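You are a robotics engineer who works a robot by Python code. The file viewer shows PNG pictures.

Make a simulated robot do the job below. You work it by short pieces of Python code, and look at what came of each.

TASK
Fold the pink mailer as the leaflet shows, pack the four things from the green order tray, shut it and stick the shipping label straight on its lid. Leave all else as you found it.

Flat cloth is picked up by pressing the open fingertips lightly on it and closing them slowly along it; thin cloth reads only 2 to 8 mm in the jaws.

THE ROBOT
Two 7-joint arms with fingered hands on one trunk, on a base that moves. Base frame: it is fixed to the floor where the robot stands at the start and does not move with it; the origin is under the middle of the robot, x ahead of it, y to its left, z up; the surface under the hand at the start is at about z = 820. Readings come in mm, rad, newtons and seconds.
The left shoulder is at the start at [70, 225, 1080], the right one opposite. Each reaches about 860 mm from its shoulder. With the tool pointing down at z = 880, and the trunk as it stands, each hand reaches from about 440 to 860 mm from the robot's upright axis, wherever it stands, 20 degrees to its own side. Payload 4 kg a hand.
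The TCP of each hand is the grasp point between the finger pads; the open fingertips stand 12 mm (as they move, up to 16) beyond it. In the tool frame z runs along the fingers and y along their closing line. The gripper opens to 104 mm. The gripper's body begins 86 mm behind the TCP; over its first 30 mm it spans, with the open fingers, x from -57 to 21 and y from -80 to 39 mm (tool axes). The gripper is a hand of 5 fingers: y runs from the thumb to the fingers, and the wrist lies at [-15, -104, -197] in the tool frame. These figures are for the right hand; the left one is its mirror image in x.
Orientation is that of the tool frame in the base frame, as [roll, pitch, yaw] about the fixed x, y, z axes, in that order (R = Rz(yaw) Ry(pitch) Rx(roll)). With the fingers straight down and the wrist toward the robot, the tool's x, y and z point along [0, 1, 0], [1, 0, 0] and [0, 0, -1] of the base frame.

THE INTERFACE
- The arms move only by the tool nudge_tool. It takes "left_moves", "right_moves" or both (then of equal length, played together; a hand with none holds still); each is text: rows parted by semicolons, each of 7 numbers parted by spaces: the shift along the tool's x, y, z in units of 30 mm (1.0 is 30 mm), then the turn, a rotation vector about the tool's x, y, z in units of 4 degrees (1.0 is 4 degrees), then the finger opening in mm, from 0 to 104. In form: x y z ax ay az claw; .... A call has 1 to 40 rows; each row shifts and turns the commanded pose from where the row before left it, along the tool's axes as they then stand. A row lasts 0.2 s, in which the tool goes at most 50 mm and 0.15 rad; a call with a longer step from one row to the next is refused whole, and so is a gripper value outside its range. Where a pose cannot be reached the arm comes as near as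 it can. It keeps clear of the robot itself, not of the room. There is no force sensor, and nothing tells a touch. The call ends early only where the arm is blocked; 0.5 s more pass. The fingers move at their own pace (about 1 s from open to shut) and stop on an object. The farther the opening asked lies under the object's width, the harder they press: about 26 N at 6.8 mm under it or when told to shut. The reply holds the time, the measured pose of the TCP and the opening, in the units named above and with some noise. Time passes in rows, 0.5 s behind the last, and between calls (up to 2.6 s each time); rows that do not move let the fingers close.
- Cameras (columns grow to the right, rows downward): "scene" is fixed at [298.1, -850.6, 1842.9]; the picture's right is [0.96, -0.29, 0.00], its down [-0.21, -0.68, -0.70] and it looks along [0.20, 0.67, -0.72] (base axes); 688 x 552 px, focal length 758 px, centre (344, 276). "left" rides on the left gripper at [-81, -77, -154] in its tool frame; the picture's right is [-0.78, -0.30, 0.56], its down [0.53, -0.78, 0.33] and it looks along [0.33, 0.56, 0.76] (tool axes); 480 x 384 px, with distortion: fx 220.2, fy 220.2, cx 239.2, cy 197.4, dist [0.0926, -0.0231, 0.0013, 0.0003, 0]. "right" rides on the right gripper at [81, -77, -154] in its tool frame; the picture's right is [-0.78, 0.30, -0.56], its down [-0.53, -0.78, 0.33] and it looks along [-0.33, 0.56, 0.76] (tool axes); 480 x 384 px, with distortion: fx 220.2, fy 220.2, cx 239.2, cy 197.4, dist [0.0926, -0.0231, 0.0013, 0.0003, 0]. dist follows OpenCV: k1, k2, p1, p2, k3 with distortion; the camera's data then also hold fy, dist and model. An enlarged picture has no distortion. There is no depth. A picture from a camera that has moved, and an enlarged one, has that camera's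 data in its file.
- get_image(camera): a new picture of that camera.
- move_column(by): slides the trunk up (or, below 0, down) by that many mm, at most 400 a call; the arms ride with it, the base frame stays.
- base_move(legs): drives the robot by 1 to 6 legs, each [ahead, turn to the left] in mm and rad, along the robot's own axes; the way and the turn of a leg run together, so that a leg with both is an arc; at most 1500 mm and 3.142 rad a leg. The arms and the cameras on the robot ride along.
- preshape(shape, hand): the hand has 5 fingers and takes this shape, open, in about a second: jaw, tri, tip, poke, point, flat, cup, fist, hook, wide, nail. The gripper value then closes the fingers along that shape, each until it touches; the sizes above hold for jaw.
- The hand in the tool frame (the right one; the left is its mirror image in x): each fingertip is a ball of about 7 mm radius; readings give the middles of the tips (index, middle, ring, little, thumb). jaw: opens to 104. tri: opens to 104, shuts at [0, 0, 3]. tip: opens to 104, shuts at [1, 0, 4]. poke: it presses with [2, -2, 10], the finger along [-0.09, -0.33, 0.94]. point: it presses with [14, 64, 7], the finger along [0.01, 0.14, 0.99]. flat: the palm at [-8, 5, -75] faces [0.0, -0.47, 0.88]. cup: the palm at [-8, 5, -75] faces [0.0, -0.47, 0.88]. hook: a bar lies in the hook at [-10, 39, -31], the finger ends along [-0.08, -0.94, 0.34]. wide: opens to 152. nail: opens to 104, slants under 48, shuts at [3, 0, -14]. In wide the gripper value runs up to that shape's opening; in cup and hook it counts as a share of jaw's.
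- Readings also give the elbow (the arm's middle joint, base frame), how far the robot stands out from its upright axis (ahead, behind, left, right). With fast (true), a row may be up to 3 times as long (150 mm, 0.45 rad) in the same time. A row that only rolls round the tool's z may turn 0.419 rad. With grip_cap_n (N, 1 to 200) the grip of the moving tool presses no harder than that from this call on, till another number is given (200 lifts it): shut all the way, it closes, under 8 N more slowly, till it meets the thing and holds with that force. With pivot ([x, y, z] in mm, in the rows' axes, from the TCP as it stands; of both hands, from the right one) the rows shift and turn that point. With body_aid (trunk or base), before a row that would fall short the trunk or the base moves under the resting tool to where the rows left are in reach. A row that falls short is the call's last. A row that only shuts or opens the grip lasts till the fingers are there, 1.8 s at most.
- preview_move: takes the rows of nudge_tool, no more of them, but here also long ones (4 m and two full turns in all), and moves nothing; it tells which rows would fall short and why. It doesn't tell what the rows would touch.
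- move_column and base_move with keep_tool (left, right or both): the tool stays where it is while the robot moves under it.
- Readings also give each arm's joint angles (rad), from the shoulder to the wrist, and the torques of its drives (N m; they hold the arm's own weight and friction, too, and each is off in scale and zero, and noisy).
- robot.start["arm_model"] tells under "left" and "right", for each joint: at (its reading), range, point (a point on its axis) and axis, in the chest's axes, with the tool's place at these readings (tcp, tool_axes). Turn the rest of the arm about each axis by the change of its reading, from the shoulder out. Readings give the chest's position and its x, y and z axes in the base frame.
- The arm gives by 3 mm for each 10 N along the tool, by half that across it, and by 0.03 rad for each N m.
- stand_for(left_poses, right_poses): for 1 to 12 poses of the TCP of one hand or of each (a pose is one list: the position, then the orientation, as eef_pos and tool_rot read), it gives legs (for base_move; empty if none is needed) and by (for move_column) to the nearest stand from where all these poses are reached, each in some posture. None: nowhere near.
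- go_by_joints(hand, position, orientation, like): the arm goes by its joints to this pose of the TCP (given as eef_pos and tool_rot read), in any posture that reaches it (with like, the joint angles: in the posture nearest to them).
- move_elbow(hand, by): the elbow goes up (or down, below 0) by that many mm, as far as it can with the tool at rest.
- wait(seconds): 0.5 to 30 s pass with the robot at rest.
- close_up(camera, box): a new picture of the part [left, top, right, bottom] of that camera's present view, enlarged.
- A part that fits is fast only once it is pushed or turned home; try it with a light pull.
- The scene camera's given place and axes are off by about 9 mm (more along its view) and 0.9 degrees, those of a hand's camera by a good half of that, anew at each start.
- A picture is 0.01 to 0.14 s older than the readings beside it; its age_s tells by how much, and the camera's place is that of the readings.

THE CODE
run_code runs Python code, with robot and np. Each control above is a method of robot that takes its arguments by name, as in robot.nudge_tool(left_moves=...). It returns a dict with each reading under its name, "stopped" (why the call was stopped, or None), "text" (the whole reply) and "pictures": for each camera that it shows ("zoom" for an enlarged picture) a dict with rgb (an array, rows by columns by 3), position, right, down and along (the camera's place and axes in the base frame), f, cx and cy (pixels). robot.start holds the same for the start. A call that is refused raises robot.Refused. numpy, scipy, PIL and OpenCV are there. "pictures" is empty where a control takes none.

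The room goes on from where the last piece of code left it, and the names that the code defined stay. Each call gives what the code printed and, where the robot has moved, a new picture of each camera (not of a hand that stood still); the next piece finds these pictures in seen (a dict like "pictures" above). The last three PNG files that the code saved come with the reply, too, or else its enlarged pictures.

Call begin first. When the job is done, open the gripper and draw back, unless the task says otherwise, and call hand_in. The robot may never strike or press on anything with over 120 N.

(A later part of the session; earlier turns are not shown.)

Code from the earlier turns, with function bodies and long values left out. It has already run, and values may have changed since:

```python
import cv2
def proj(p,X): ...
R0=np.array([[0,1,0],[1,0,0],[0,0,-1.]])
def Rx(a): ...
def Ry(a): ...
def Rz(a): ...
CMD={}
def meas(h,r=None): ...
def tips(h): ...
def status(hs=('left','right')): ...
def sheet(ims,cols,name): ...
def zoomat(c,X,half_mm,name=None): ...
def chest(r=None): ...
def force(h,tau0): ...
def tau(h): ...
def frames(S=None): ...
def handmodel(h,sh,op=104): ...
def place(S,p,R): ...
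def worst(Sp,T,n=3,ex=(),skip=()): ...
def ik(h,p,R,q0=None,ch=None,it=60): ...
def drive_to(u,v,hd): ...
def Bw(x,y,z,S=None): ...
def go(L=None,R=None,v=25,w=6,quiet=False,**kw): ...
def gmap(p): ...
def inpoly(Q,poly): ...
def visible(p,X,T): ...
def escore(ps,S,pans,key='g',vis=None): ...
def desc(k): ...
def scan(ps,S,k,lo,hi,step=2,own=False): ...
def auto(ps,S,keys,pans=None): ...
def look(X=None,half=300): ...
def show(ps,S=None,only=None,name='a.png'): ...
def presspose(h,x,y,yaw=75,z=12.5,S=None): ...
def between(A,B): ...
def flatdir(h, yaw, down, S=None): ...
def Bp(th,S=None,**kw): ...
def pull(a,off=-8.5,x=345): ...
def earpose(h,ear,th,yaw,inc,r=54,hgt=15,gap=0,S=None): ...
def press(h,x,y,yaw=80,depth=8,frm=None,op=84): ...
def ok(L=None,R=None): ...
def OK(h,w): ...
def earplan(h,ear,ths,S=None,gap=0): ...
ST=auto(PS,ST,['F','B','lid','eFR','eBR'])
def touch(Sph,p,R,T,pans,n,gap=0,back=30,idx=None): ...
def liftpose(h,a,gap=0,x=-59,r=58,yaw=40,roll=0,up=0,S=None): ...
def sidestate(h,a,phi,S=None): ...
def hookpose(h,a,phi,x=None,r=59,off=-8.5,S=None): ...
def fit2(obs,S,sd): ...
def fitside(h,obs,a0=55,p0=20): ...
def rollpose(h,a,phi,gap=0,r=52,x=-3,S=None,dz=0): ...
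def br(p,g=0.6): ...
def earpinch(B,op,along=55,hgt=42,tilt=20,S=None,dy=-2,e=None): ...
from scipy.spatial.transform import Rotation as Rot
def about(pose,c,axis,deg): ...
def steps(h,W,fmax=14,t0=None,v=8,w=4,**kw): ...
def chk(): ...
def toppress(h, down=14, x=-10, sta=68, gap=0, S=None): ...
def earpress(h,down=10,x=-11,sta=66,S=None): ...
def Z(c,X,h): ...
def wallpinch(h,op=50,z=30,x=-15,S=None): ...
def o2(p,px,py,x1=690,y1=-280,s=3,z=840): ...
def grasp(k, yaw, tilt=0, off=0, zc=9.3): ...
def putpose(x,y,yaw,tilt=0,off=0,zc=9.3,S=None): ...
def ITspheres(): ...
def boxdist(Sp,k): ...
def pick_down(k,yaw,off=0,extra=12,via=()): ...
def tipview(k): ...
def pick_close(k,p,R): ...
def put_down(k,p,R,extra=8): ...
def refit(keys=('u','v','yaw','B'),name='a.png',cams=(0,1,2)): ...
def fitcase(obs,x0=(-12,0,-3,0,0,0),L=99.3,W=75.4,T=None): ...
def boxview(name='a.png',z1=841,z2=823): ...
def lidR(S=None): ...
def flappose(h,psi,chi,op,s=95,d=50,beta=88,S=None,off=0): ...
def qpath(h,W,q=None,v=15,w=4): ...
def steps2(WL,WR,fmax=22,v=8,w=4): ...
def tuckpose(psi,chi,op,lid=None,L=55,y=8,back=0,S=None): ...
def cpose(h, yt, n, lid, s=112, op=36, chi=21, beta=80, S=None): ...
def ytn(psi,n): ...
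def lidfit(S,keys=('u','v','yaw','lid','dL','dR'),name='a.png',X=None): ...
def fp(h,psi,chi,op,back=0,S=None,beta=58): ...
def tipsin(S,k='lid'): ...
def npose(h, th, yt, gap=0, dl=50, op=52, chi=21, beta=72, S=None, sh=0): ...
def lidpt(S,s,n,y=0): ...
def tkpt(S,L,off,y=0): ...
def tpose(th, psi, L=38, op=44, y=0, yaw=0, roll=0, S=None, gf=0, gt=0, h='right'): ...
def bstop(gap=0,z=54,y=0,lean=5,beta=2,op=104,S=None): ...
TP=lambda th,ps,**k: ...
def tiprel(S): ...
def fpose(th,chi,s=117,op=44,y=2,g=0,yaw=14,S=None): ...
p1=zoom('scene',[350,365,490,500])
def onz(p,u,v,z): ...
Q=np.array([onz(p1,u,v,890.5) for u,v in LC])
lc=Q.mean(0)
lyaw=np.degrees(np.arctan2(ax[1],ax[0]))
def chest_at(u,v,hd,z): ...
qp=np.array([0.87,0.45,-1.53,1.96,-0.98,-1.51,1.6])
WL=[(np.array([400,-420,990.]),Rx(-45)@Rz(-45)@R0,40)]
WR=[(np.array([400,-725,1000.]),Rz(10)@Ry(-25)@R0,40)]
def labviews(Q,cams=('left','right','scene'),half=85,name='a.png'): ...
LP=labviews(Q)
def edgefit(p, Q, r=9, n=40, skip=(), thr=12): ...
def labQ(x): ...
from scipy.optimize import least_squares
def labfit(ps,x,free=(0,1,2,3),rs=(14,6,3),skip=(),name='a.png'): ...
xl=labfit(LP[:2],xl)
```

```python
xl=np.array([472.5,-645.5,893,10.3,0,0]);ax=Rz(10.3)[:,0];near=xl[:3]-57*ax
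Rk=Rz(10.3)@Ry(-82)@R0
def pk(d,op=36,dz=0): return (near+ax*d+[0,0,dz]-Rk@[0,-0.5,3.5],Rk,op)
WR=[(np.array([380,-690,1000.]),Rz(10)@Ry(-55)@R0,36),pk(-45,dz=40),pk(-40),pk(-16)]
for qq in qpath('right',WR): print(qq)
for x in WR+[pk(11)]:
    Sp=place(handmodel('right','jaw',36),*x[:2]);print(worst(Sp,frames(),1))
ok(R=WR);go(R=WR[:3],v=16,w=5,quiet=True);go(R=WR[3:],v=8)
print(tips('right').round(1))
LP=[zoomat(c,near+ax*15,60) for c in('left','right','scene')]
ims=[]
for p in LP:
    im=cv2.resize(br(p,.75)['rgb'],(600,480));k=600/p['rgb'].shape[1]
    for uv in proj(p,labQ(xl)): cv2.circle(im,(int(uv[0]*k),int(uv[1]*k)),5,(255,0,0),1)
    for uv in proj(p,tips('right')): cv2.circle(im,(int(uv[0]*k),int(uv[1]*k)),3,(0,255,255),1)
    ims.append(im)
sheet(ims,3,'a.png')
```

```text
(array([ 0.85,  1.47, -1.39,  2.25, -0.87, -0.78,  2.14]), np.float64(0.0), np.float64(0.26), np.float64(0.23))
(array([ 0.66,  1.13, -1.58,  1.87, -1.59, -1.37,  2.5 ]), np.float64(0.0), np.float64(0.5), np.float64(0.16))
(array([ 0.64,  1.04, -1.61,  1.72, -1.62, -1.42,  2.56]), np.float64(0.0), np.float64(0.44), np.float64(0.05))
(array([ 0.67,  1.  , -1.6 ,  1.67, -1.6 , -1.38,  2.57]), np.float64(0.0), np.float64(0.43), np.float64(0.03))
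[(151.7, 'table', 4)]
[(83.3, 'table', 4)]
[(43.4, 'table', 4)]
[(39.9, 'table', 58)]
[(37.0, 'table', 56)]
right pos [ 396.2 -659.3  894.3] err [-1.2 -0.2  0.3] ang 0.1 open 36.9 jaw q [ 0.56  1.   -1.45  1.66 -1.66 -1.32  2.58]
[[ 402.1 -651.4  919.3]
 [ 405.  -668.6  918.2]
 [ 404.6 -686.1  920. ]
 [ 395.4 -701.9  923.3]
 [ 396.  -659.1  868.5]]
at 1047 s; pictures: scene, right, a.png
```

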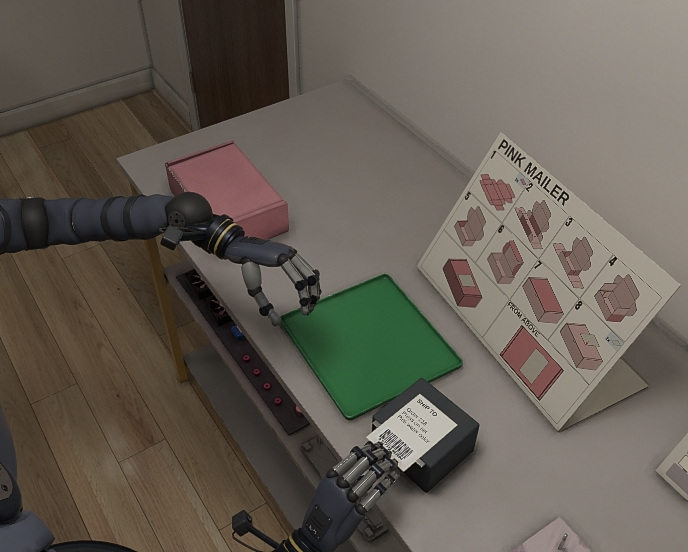

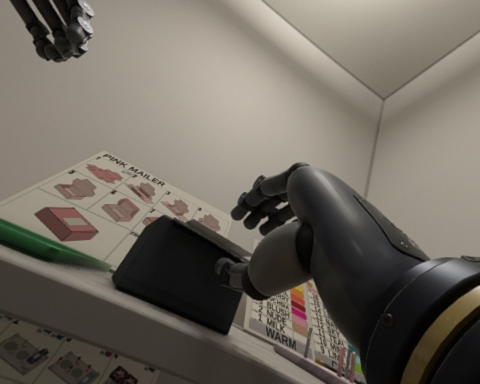

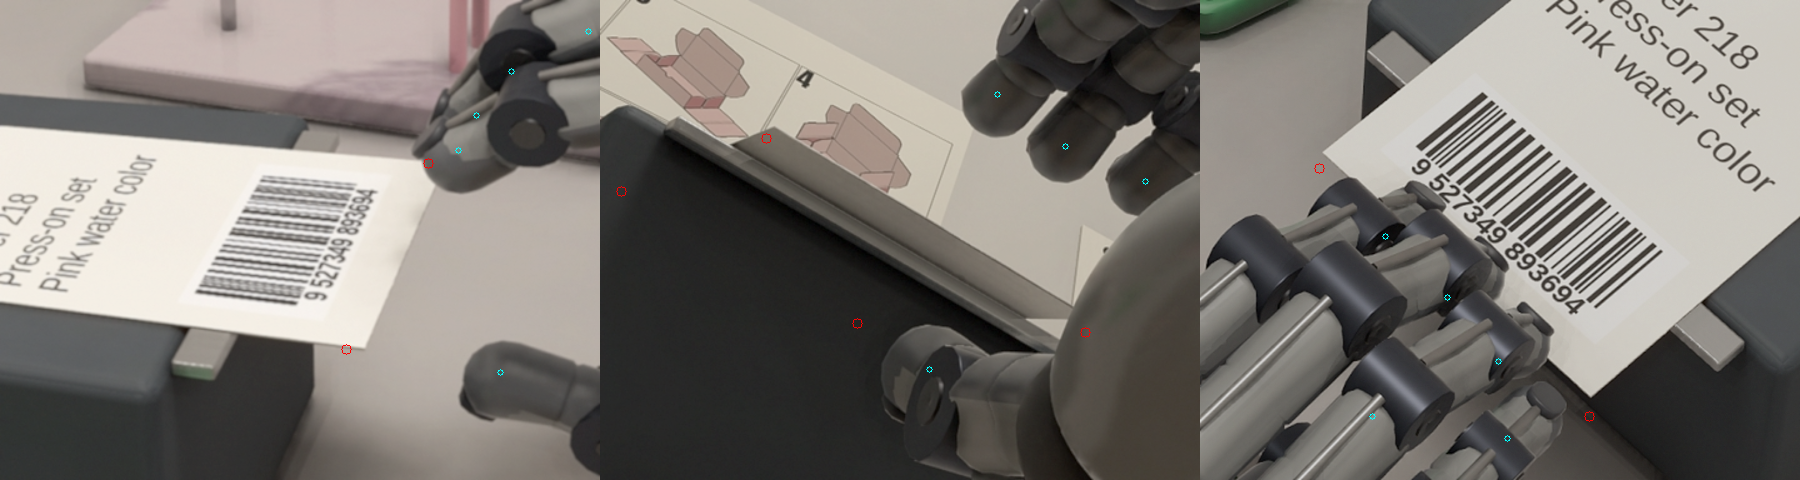

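```python
WR=[pk(10,dz=1.2),pk(10,op=14,dz=1.2),pk(10,op=14,dz=1.2)]
go(R=WR,v=6,quiet=True,grip_cap_n=14)
def labshow(x,X,half=60,cams=('left','right','scene'),name='a.png'):
    ps=[zoomat(c,X,half) for c in cams];ims=[]
    for p in ps:
        im=cv2.resize(br(p,.75)['rgb'],(600,480));k=600/p['rgb'].shape[1]
        for uv in proj(p,labQ(x)): cv2.circle(im,(int(uv[0]*k),int(uv[1]*k)),5,(255,0,0),1)
        for uv in proj(p,tips('right')): cv2.circle(im,(int(uv[0]*k),int(uv[1]*k)),3,(0,255,255),1)
        ims.append(im)
    sheet(ims,3,name);return ps
labshow(xl,near+ax*15,name='b.png')
go(R=[pk(10,op=0,dz=1.2)]*3,quiet=True);robot.wait(seconds=1.0);status(['right']);print(tips('right').round(1))
LP=labshow(xl,near+ax*40,half=85)
```

```text
right pos [ 421.5 -656.4  894.3] err [-1.4 -1.9 -0.9] ang 0.3 open 0.1 jaw q [ 0.6   0.96 -1.44  1.6  -1.64 -1.28  2.6 ]
[[ 425.2 -651.   900.1]
 [ 427.6 -666.8  898.6]
 [ 428.5 -683.8  898.4]
 [ 417.1 -701.   898.9]
 [ 422.8 -656.   889.7]]
at 1052 s; pictures: scene, right, b.png, a.png
```

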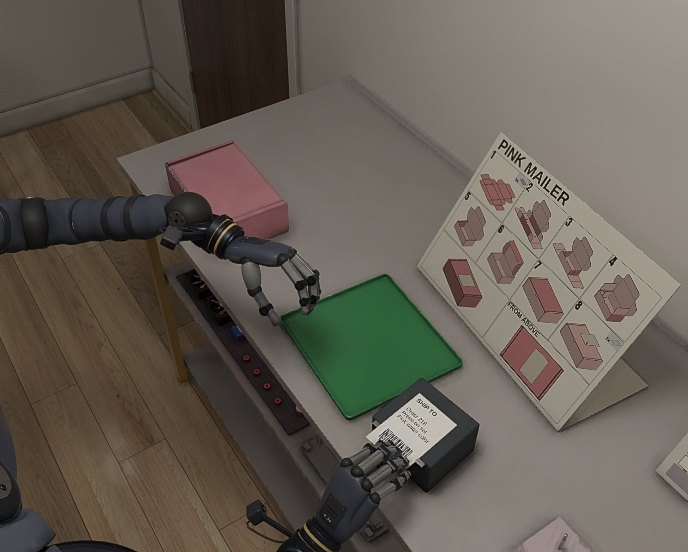

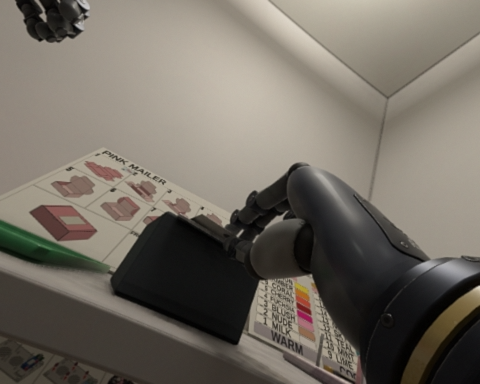

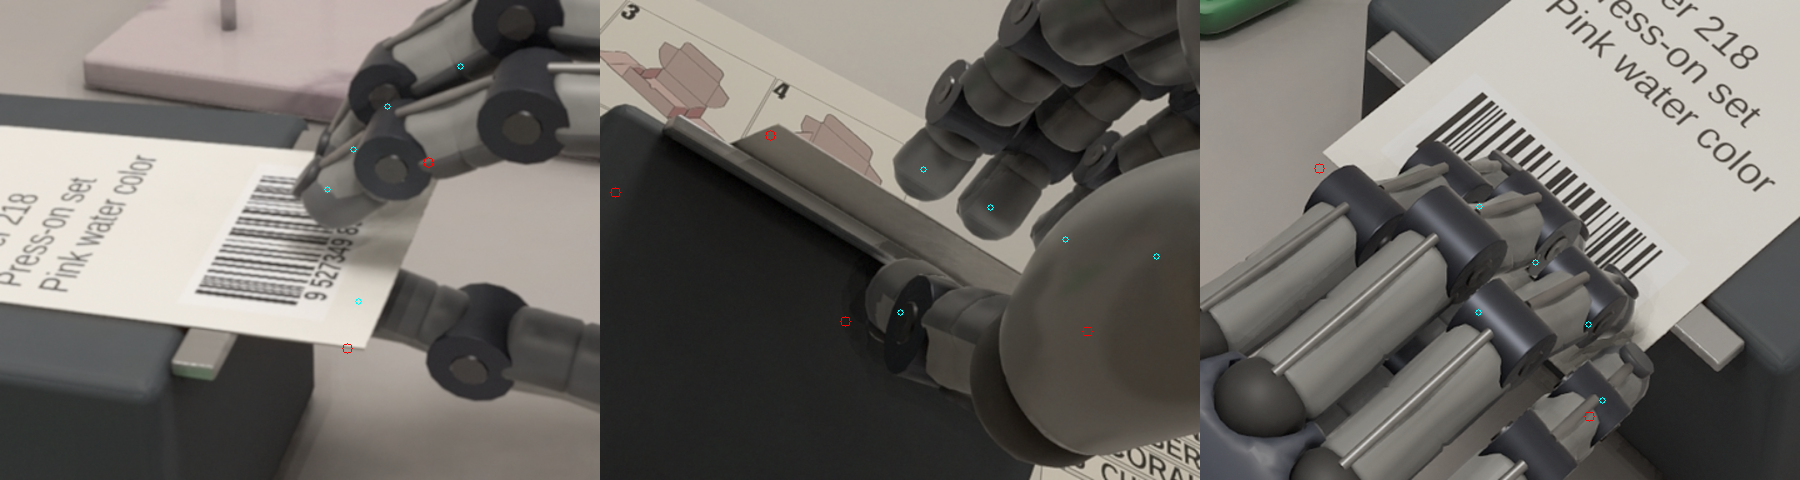

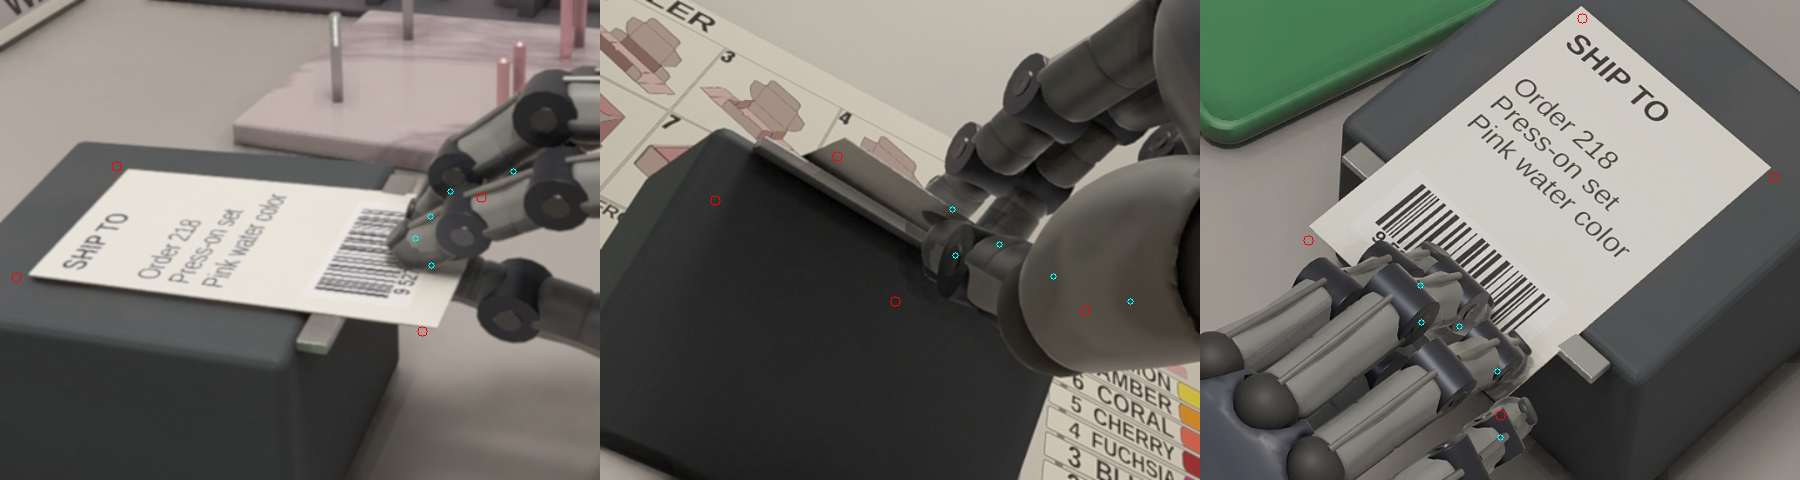

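```python
tR0=tau('right')
go(R=[pk(10,op=0,dz=8),pk(10,op=0,dz=16)],v=4);print(force('right',tR0).round(1))
LP=labshow(xl+[0,0,8,0,7,0],near+ax*50+[0,0,10],half=85)
```

```text
right pos [ 420.8 -656.3  911.1] err [-2.1 -1.8  1.1] ang 0.1 open 0.1 jaw q [ 0.61  0.99 -1.42  1.66 -1.62 -1.25  2.58]
[-0.2  0.4 -1.4]
at 1053 s; pictures: scene, right, a.png
```

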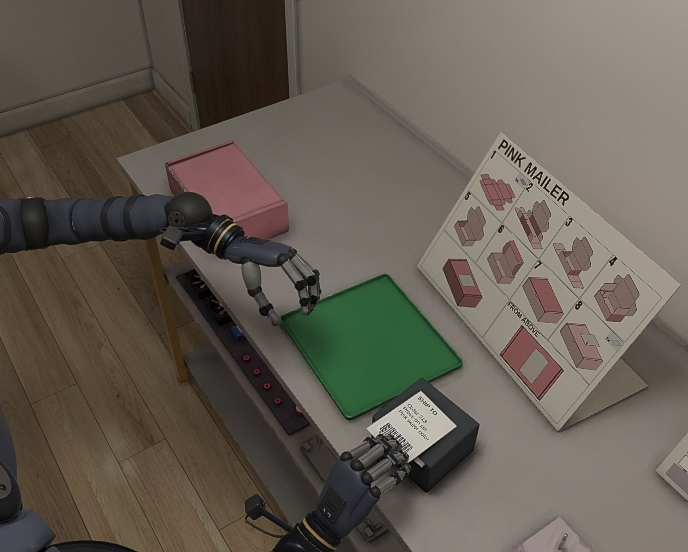

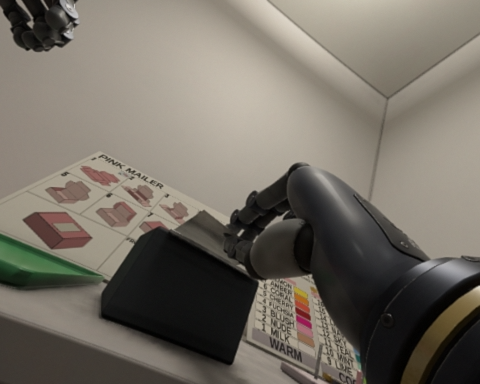

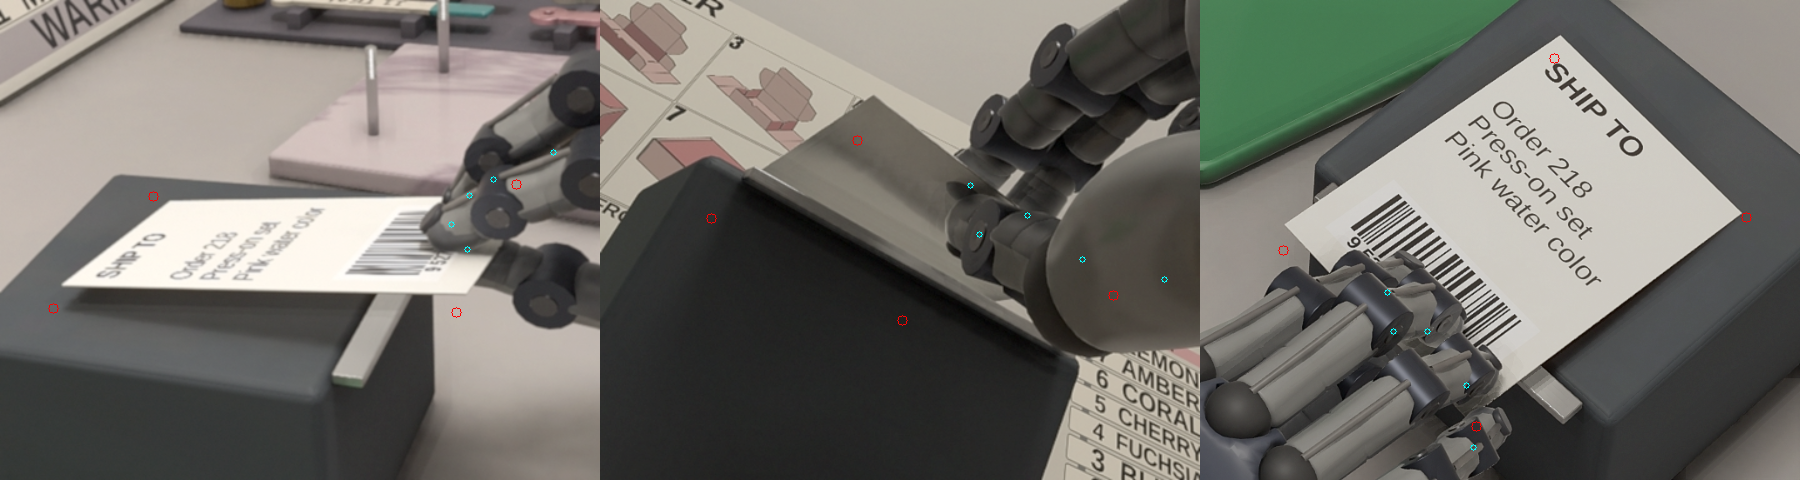

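```python
go(R=[pk(10,op=0,dz=40),pk(5,op=0,dz=75)],v=7);print(force('right',tR0).round(1));print(tips('right').round(1))
xg=xl+[-5*ax[0],-5*ax[1],65,0,10,8]
LP=labshow(xg,xg[:3],half=95)
```

```text
right pos [ 418.5 -656.2  968.4] err [ 0.5 -0.8 -0.6] ang 0.1 open 0.1 jaw q [ 0.64  1.09 -1.36  1.84 -1.54 -1.18  2.49]
[ 0.9  0.8 -2.1]
[[ 422.1 -650.8  973.9]
 [ 424.7 -666.8  973. ]
 [ 423.2 -682.2  969.4]
 [ 414.  -700.8  972.9]
 [ 419.3 -654.5  963.5]]
at 1056 s; pictures: scene, right, a.png
```

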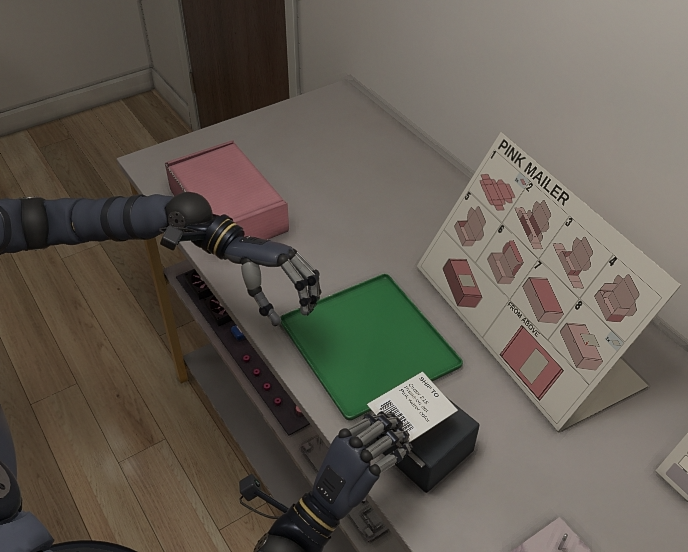

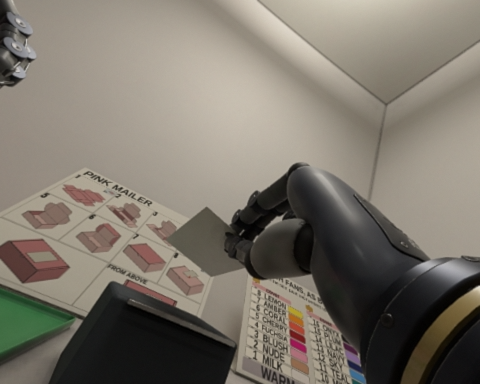

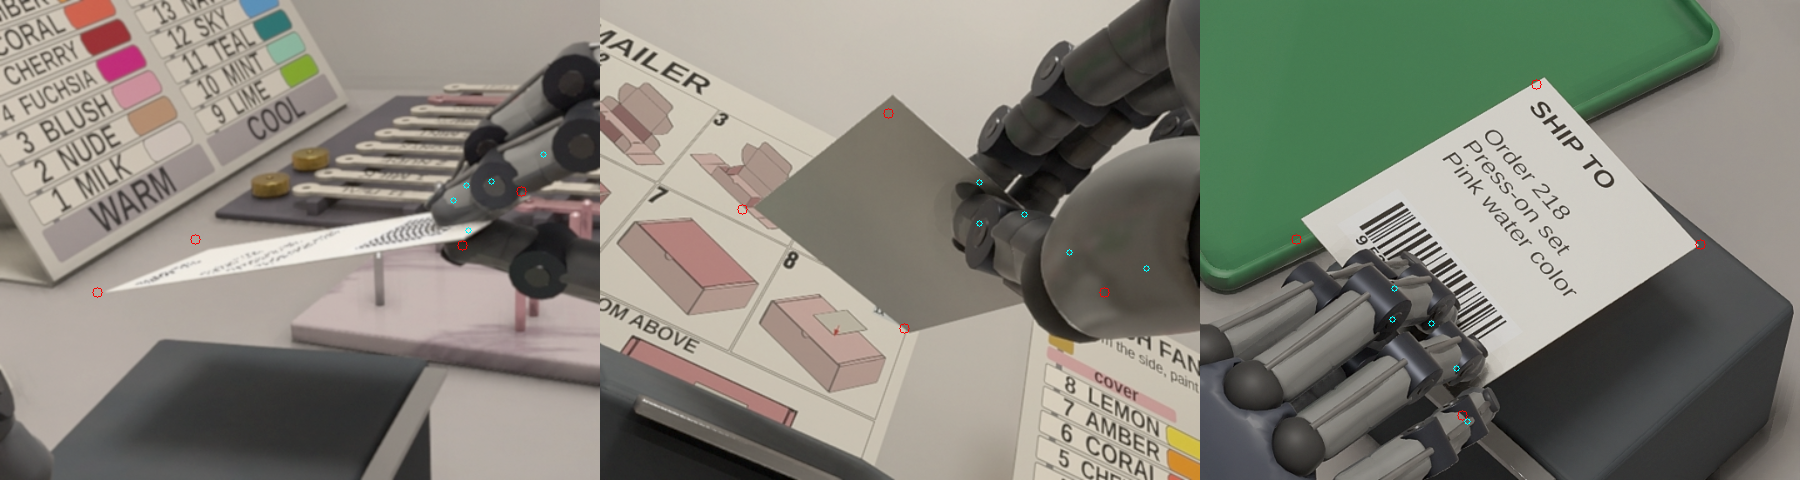

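```python
def cornerfit(ps,obs,x0,sig=(2,0.01,4)):
    def res(y):
        o=[]
        for i,(p,ob) in enumerate(zip(ps,obs)):
            k=600/p['rgb'].shape[1];uv=proj(p,labQ(y[:6])+y[6+3*i:9+3*i])*k
            for j,q in ob.items(): o+=list((uv[j]-q)/1.5)
            o+=list(y[6+3*i:9+3*i]/sig[i])
        return np.array(o)
    s=least_squares(res,np.r_[x0,np.zeros(3*len(ps))]);print(s.x.round(1),abs(s.fun).max().round(1));return s.x[:6]
xh=cornerfit(LP,[{0:(107,291),3:(475,238)},{0:(159,205),1:(313,333),3:(293,95)},{0:(345,78),1:(499,243),3:(101,219)}],xg)
pm,Rm_=meas('right')[:2]
Rl_=Rz(xh[3])@Ry(xh[4])@Rx(xh[5]);LH=(Rm_.T@(xh[:3]-pm),Rm_.T@Rl_);print(LH[0].round(1),LH[1].round(3))
print('pinch in label frame',((tips('right')-xh[:3])@Rl_).round(1))
# lay-down poses
def laypose(tilt,gap,S=None,x=0,y=-20):
    S=dict(S or ST);Tl=frames(S)['lid'];Rb=Rz(S['yaw'])
    far=(frames(S)['base']@[x+57,y,0,1])[:3];nrm=-Tl[:3,2];far[2]=Tl[2,3]+1.25+0.3+gap
    far[2]=(Tl@[148+19,0,-1.25,1])[2]+0.3+gap
    Rl=Rb@Ry(tilt);c=far-Rl[:,0]*57;R=Rl@LH[1].T
    return (c-R@LH[0],R,0)
for tilt in(10,14,18,22):
    x=laypose(tilt,0);o=[]
    for op in(0,14):
        Sp=place(handmodel('right','jaw',op),*x[:2]);o.append(worst(Sp,frames(),3))
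    print(tilt,x[0].round(1),*o)
```

```text
[ 465.7 -647.5  960.6    8.4   11.    10.3   -3.6    2.    -1.7    0.    -0.     0.     4.8    4.3   -3.2] 2.9
[ 0.1 -1.1 48.7] [[-0.032  0.982 -0.187]
 [-0.054  0.185  0.981]
 [ 0.998  0.042  0.047]]
pinch in label frame [[-45.4   3.9   4.1]
 [-44.9 -12.2   6.2]
 [-47.9 -27.7   4.7]
 [-60.2 -44.2   8.9]
 [-46.6  -1.2  -6. ]]
10 [450.8   8.  912.3] [(-8.5, 'F', 60), (-6.3, 'lid', 60), (-6.3, 'tuck', 60)] [(-9.8, 'F', 58), (-8.8, 'lid', 59), (-6.6, 'tuck', 58)]
14 [452.3   7.9 919.5] [(0.7, 'F', 60), (1.5, 'lid', 60), (1.5, 'tuck', 60)] [(-3.4, 'F', 58), (-1.9, 'lid', 58), (-1.9, 'tuck', 58)]
18 [454.2   7.9 926.6] [(9.6, 'F', 59), (10.4, 'lid', 60), (10.4, 'tuck', 60)] [(5.8, 'F', 58), (6.6, 'lid', 58), (6.6, 'tuck', 58)]
22 [456.7   7.9 933.6] [(18.0, 'F', 59), (19.3, 'lid', 60), (19.3, 'tuck', 60)] [(14.9, 'F', 58), (15.4, 'lid', 58), (15.4, 'tuck', 58)]
at 1056 s; pictures: none, as the robot has not moved
```

```python
def lpress(x,y,z,op=30,lean=-15,beta=0,S=None):
    # left index and thumb tips side by side over box point (x,y); z: height of the touched surface (W)
    S=S or ST;Hm=handmodel('left','jaw',op)
    R=Rz(S['yaw'])@Rz(6)@Ry(lean)@Rx(-beta)@Rz(-90)@R0
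    X=(frames(S)['base']@[x,y,0,1])[:3];X[2]=z+7
    return (X-R@(Hm[0,:3]+Hm[4,:3])/2,R,op)
xl_=lpress(40,-20,898);xr_=laypose(20,0)
A=place(handmodel('left','jaw',30),*xl_[:2]);print(A[:5,:3].round(1),between(A,place(handmodel('right','jaw',0),*xr_[:2])))
for st in((-110,0,0),(-110,30,0),(-140,30,0)):
    ch=chest_at(*st,1178)
    q,e,m,P=ik('left',*xl_[:2],ch=ch,it=100);print(st,'L',q.round(2),round(e,1),round(m,2))
    q,e,m,P=ik('right',*xr_[:2],qp,ch=ch,it=100);print(st,'R',q.round(2),round(e,1),round(m,2))
Rc=laypose(12,0)[1]
WR=[(np.array([400,-600,1030.]),Rc,0)];WL=[(np.array([370,-200,1060.]),Rx(-20)@Rz(-50)@R0,30)]
print(qpath('right',WR),qpath('left',WL));ok(WL,WR);go(WL,WR,v=14,w=4)
drive_to(-110,30,0);status()
```

```text
[[537.3 -13.9 903.5]
 [553.7 -12.5 907.9]
 [569.1 -12.1 916.2]
 [579.8 -10.1 933.6]
 [538.8  30.9 906.5]] 41.2
(-110, 0, 0) L [ 1.27  0.35 -1.28  1.19  1.51 -0.99 -0.85] 0.0 0.76
(-110, 0, 0) R [ 0.77  0.37 -1.56  1.73 -1.17 -1.34  1.64] 0.0 0.66
(-110, 30, 0) L [ 1.28  0.28 -1.29  1.15  1.49 -0.98 -0.82] 0.0 0.68
(-110, 30, 0) R [ 0.77  0.45 -1.56  1.78 -1.18 -1.33  1.67] 0.0 0.68
(-140, 30, 0) L [ 1.31  0.2  -1.29  0.95  1.56 -0.99 -0.95] 0.0 0.6
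(-140, 30, 0) R [ 0.8   0.43 -1.53  1.69 -1.16 -1.27  1.71] 0.0 0.73
[(array([ 0.77,  1.06, -1.42,  2.13, -1.28, -1.19,  1.9 ]), np.float64(0.0), np.float64(0.38), np.float64(0.1))] [(array([ 1.22,  1.13, -1.02,  1.85,  1.89, -0.98, -0.2 ]), np.float64(0.0), np.float64(0.66), np.float64(0.07))]
left pos [ 369.6 -199.8 1057.3] err [-0.4  0.2 -2.7] ang 0.4 open 30.1 jaw q [ 0.96  1.02 -0.66  1.86  1.74 -1.14 -0.15]
right pos [ 400.4 -601.9 1030.2] err [ 0.4 -1.9  0.2] ang 0.2 open 0.1 jaw q [ 0.7   1.06 -1.34  2.13 -1.3  -1.16  1.9 ]
[] None [-121.677   28.658] 0.6438887202546254
left pos [ 398.1  229.3 1059.4] err [0. 0. 0.] ang 0.0 open 30.1 jaw q [ 0.96  1.02 -0.66  1.86  1.74 -1.14 -0.15]
right pos [ 429.8 -172.1 1030.8] err [-0.   0.1  0. ] ang 0.1 open 0.1 jaw q [ 0.7   1.06 -1.34  2.13 -1.3  -1.16  1.9 ]
at 1071 s; pictures: scene, right, left
```

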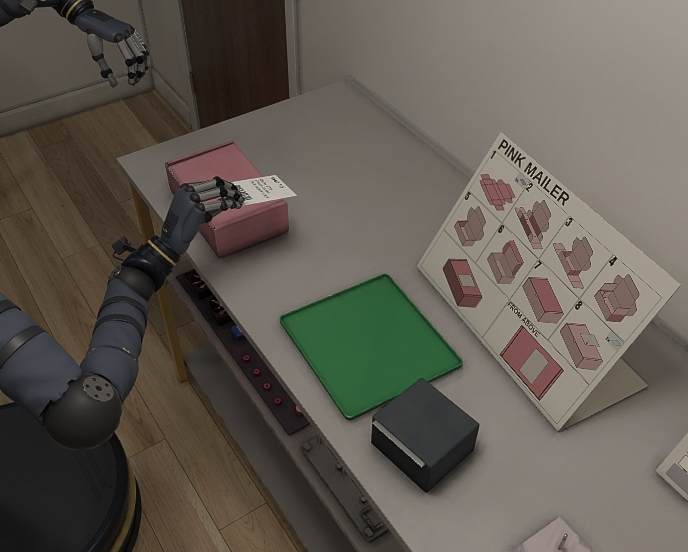

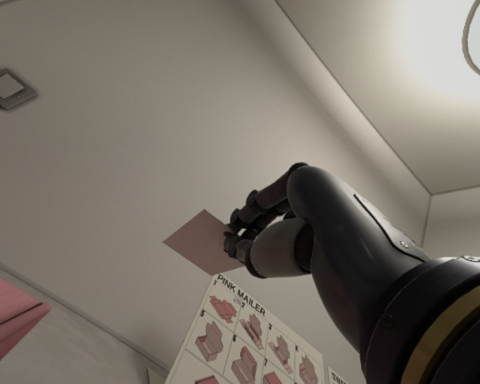

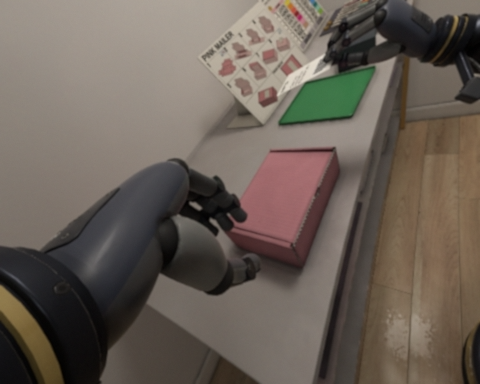

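```python
xr_=laypose(16,25);xl_=lpress(45,60,975,lean=-8)
WR=[laypose(14,70),xr_];WL=[(np.array([500,170,1030.]),Rx(-10)@Rz(-70)@R0,30),xl_]
print(between(place(handmodel('left','jaw',30),*xl_[:2]),place(handmodel('right','jaw',0),*xr_[:2])))
ok(WL,WR);go(WL,WR,v=14,w=4)
def held():
    pm,Rm=meas('right')[:2];Rl=Rm@LH[1];e=Rot.from_matrix(Rl).as_euler('ZYX',degrees=True);return np.r_[pm+Rm@LH[0],e]
PS=look(Bw(0,0,60),190);S=auto(PS,ST,['u','v','yaw','lid','B'],pans=['base','F','B','lid','SL','SR','tL','tR']);show(PS,S,name='b.png')
xg=held();LP=labshow(xg,xg[:3],half=100)
```

```text
89.1
left pos [546.5  85.8 983.4] err [-0.3 -2.6 -2.2] ang 0.2 open 30.1 jaw q [ 1.31  0.27 -0.96  0.98  1.49 -1.36 -0.96]
right pos [453.1   8.3 948.3] err [-0.1  0.4  0.2] ang 0.2 open 0.1 jaw q [ 0.67  0.46 -1.41  1.77 -1.3  -1.23  1.65]
{'u': 498.5, 'v': 30.1, 'yaw': -1.2, 'lid': 89.6, 'B': 89.0}
at 1076 s; pictures: scene, right, left, b.png, a.png
```

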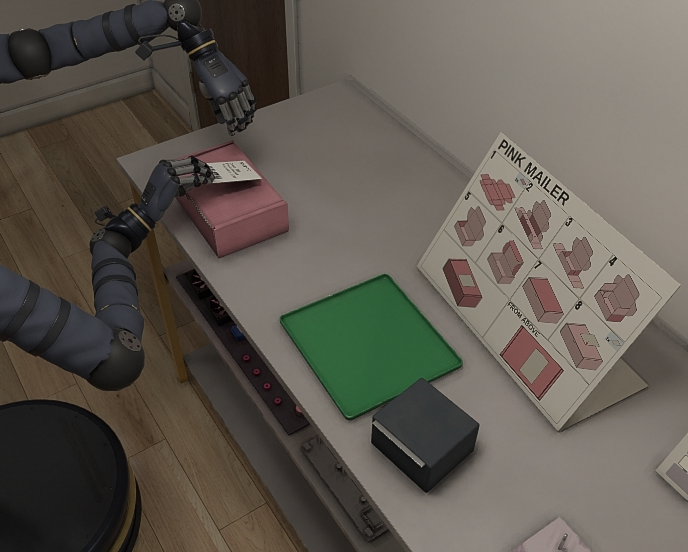

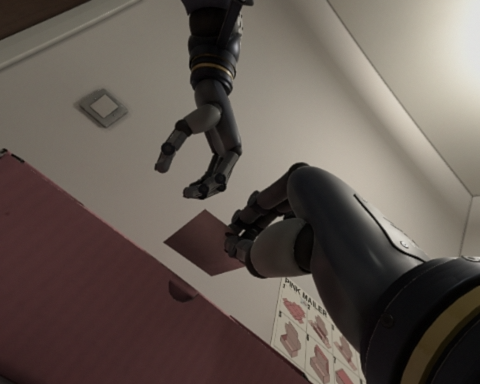

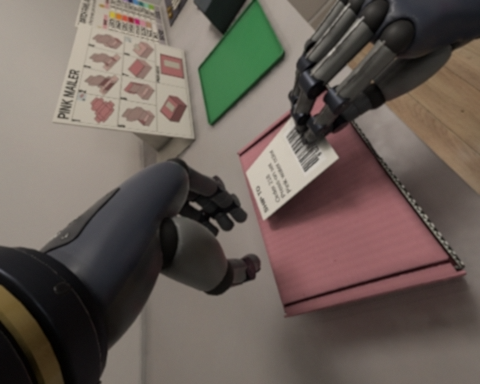

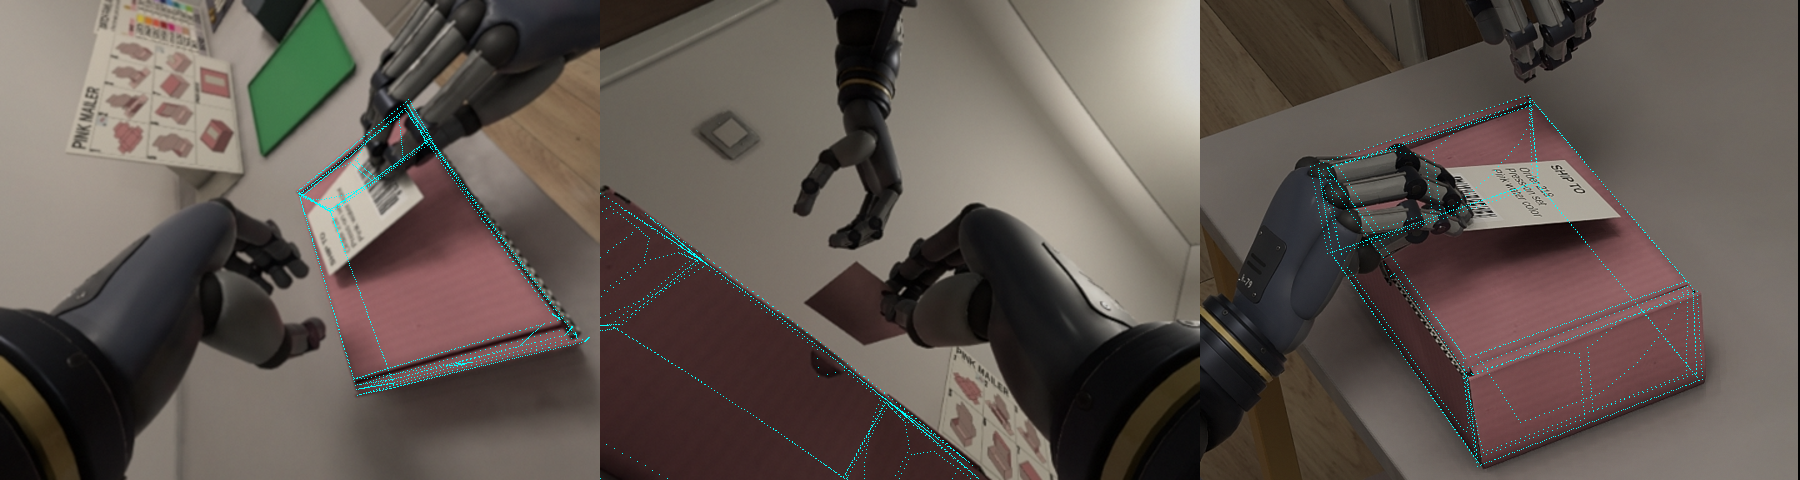

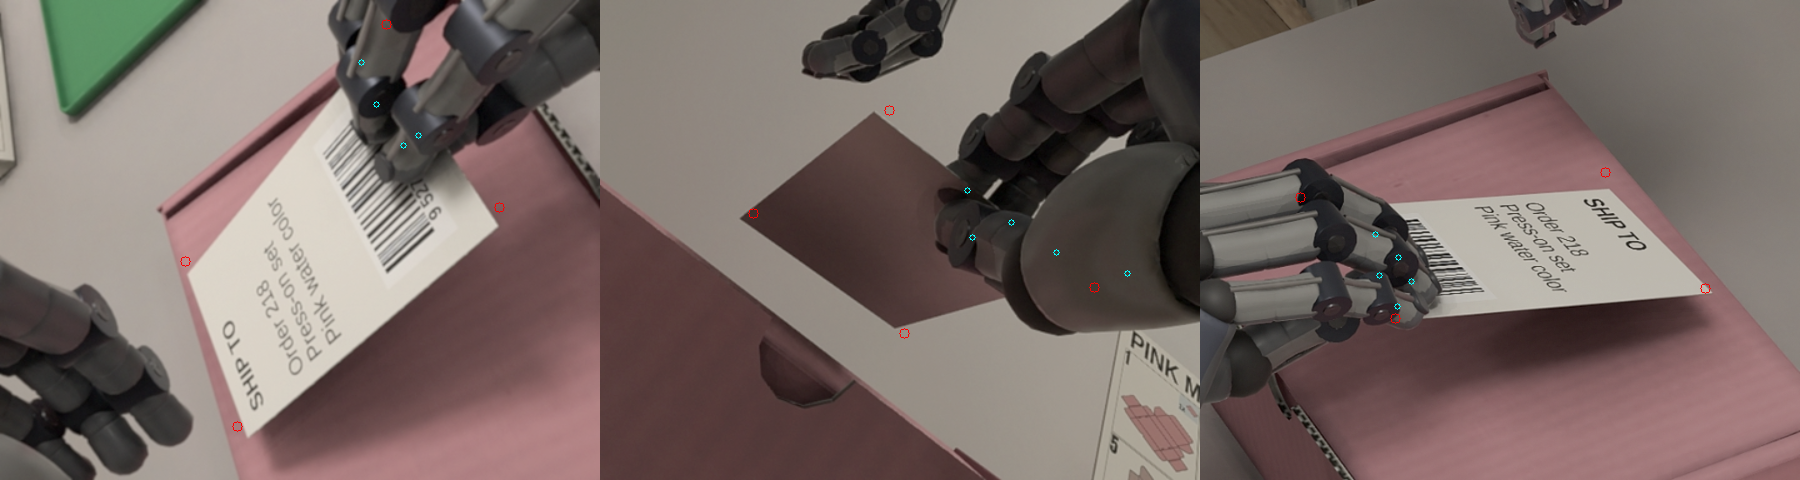

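```python
xh=cornerfit(LP,[{0:(246,437),1:(187,273),3:(498,226)},{0:(139,218),1:(296,329),3:(273,112)},{0:(409,189),1:(507,292)}],xg,sig=(2,2,2))
xa=labfit([LP[0]],xh,free=range(6),rs=(12,6,3),name=None)
xb=labfit([LP[2]],xh,free=(0,1,3,4,5),rs=(12,6,3),name=None)
xc=labfit([LP[0],LP[2]],xh,free=range(6),rs=(12,6,3),name=None)
print(xg.round(1))
ST.update(S)
sheet([Z('scene',Bw(-70,-112,70),30),Z('left',Bw(-70,112,70),35),Z('right',Bw(-76,0,70),35)],3,'a.png')
```

```text
[502.8  11.5 932.2  -0.9  17.2  -3.3   0.6  -0.6  -0.9   0.3   0.7   2.2  -1.   -0.1  -1.3] 1.4
label [503.6  11.  931.1  -0.5  17.4  -3.1] n [124] med res 0.08
label [501.9   8.2 932.2  -0.1  17.4  -3. ] n [119] med res 0.20
label [503.8  10.4 930.2  -0.4  17.2  -3.1] n [126, 120] med res 0.33
[500.1   9.4 935.9  -0.9  16.1  -0.2]
at 1076 s; pictures: a.png
```

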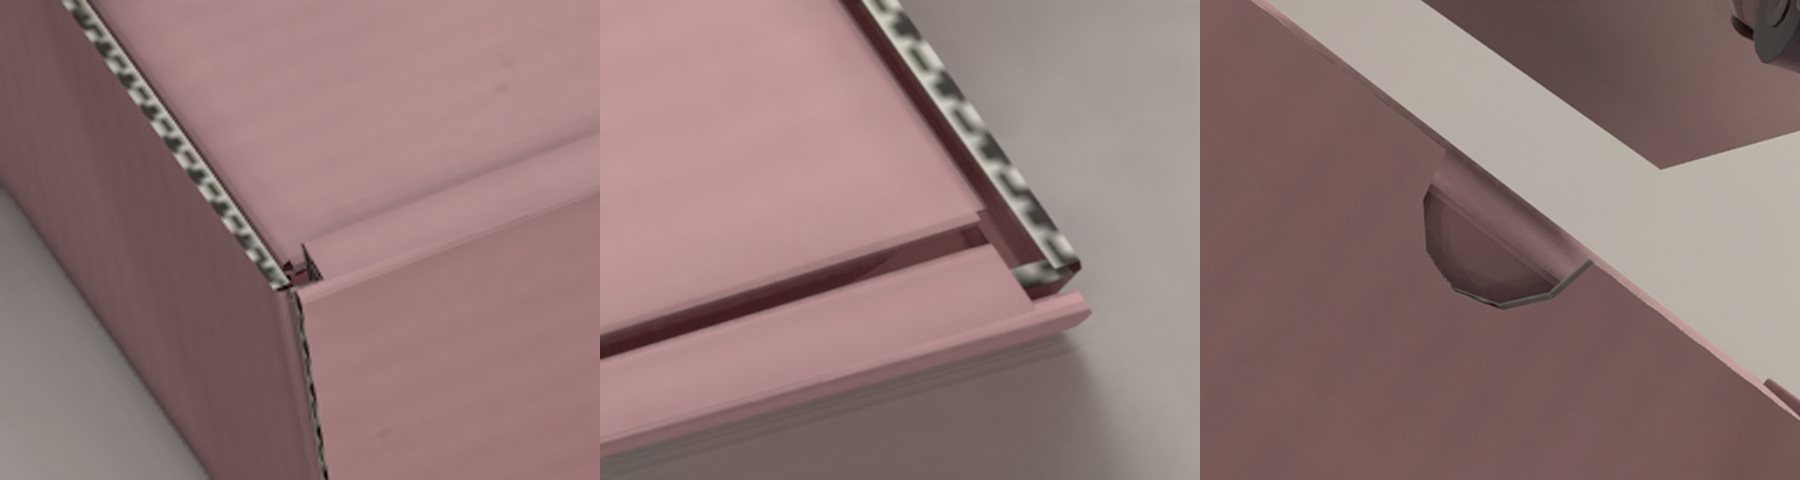

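```python
def setLH(x):
    global LH
    pm,Rm=meas('right')[:2];Rl=Rz(x[3])@Ry(x[4])@Rx(x[5]);LH=(Rm.T@(x[:3]-pm),Rm.T@Rl)
setLH(np.array([503.2,10.7,931.2,-0.6,17.3,-3.1]))
ST.update(u=498.4,v=29.8,yaw=-1.0,lid=90.8,B=89.2)
x=laypose(22,5);print((x[0]-CMD['right'][0]).round(1))
ok(R=[x]);go(R=[x],v=6,w=2)
xg=held();LP=[zoomat(c,xg[:3],100) for c in('left','scene')]
xh=labfit(LP,xg,free=range(6),rs=(12,6,3));print(xg.round(1))
def inbox(x,S=None): 
    T=frames(S or ST)['base'];return ((labQ(x)-T[:3,3])@T[:3,:3]).round(1)
print(inbox(xh))
```

```text
[ 0.4 -0.4 -5.6]
right pos [453.4   8.2 942.8] err [-0.2  0.6  0.3] ang 0.2 open 0.1 jaw q [ 0.66  0.45 -1.39  1.8  -1.21 -1.25  1.62]
label [502.9   8.9 921.9  -1.1  20.9  -4. ] n [126, 116] med res 0.54
[502.1  10.3 922.   -1.   21.8  -0.1]
[[ 57.2  17.   77.5]
 [ 59.  -58.9  82.4]
 [-47.5 -58.7 123.1]
 [-49.2  17.2 118.2]]
at 1077 s; pictures: scene, right, a.png
```

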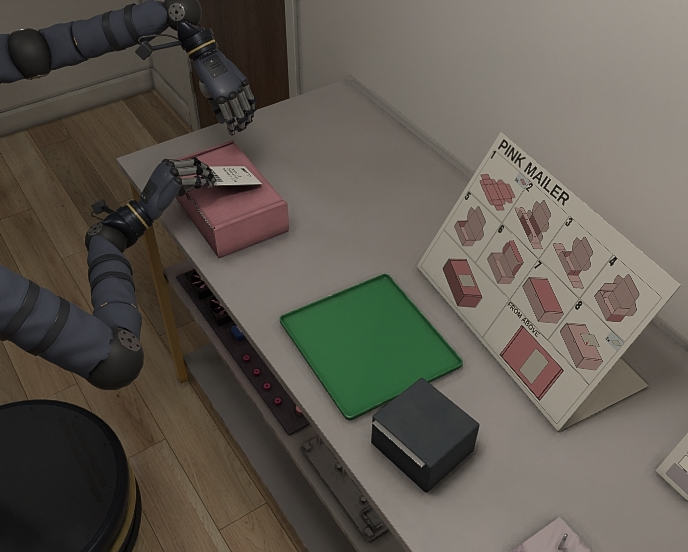

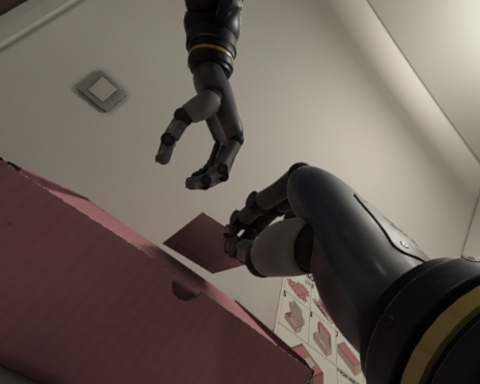

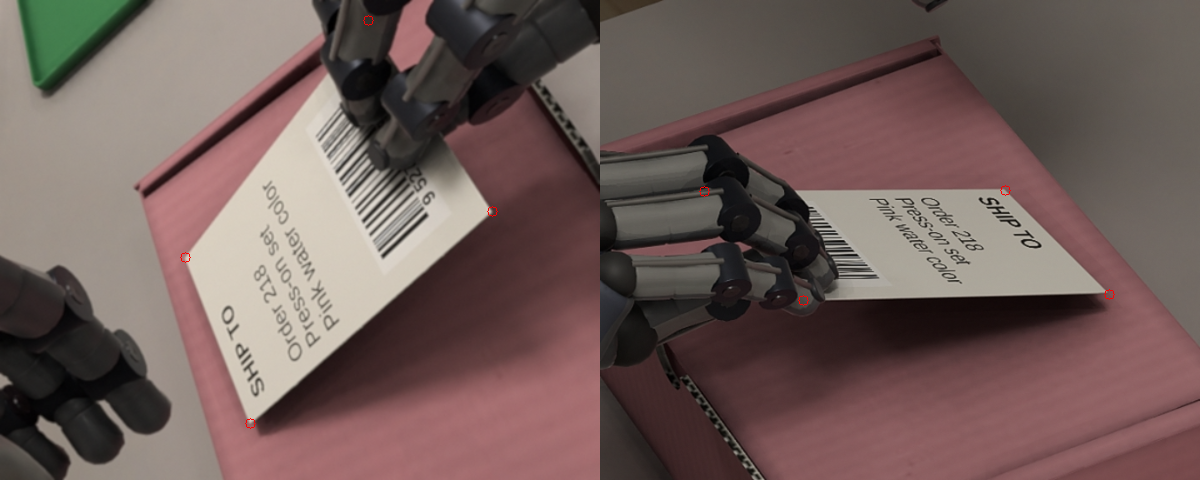

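```python
setLH(xh)
x0_=laypose(22,0);Rh_=x0_[1];pinch_t=np.array([0,-0.5,3.0])
far=(frames()['base']@[57,-20,73.6,1])[:3];P0_=x0_[0]+Rh_@pinch_t
def arc(t,op=0,dz=0,du=0):
    Qr=Rot.from_rotvec(frames()['base'][:3,1]*np.radians(t-22)).as_matrix()
    return (far+Qr@(P0_-far)-Rh_@pinch_t+[du,0,dz],Rh_,op)
for t in(22,19,16):
    for op in(0,10): print(t,op,arc(t)[0].round(1),worst(place(handmodel('right','jaw',op),*arc(t)[:2]),frames(),2))
WR=[laypose(22,3),arc(22),arc(19),arc(16.5)];ok(R=WR)
tR0=tau('right');go(R=WR,v=3,w=1.5);print(force('right',tR0).round(1))
xg=held();xg[4]=16.5;xg[5]=0;xg[:3]=far-(Rz(xg[3])@Ry(16.5))[:,0]*57
LP=[zoomat(c,xg[:3],100) for c in('left','scene')]
xh=labfit(LP,xg,free=range(6),rs=(12,6,3));print(inbox(xh))
```

```text
22 0 [453.    8.8 938.2] [(23.6, 'F', 60), (23.8, 'lid', 60)]
22 10 [453.    8.8 938.2] [(20.8, 'F', 58), (21.1, 'lid', 58)]
19 0 [451.    8.9 933. ] [(18.5, 'F', 60), (19.0, 'lid', 60)]
19 10 [451.    8.9 933. ] [(15.8, 'F', 58), (16.5, 'lid', 58)]
16 0 [449.2   8.9 927.6] [(13.4, 'F', 60), (14.3, 'lid', 60)]
16 10 [449.2   8.9 927.6] [(10.9, 'F', 58), (11.5, 'lid', 59)]
right pos [450.7   8.9 926.7] err [ 1.2 -0.  -1.8] ang 0.1 open 0.1 jaw q [ 0.63  0.42 -1.38  1.76 -1.23 -1.29  1.68]
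[-0.4 -0.7  0.6]
label [500.4  11.  910.   -0.   17.4  -0.1] n [129, 111] med res 0.44
[[ 56.   20.2  71.3]
 [ 57.4 -55.8  71.4]
 [-51.4 -57.7 105.5]
 [-52.7  18.3 105.4]]
at 1079 s; pictures: scene, right, a.png
```

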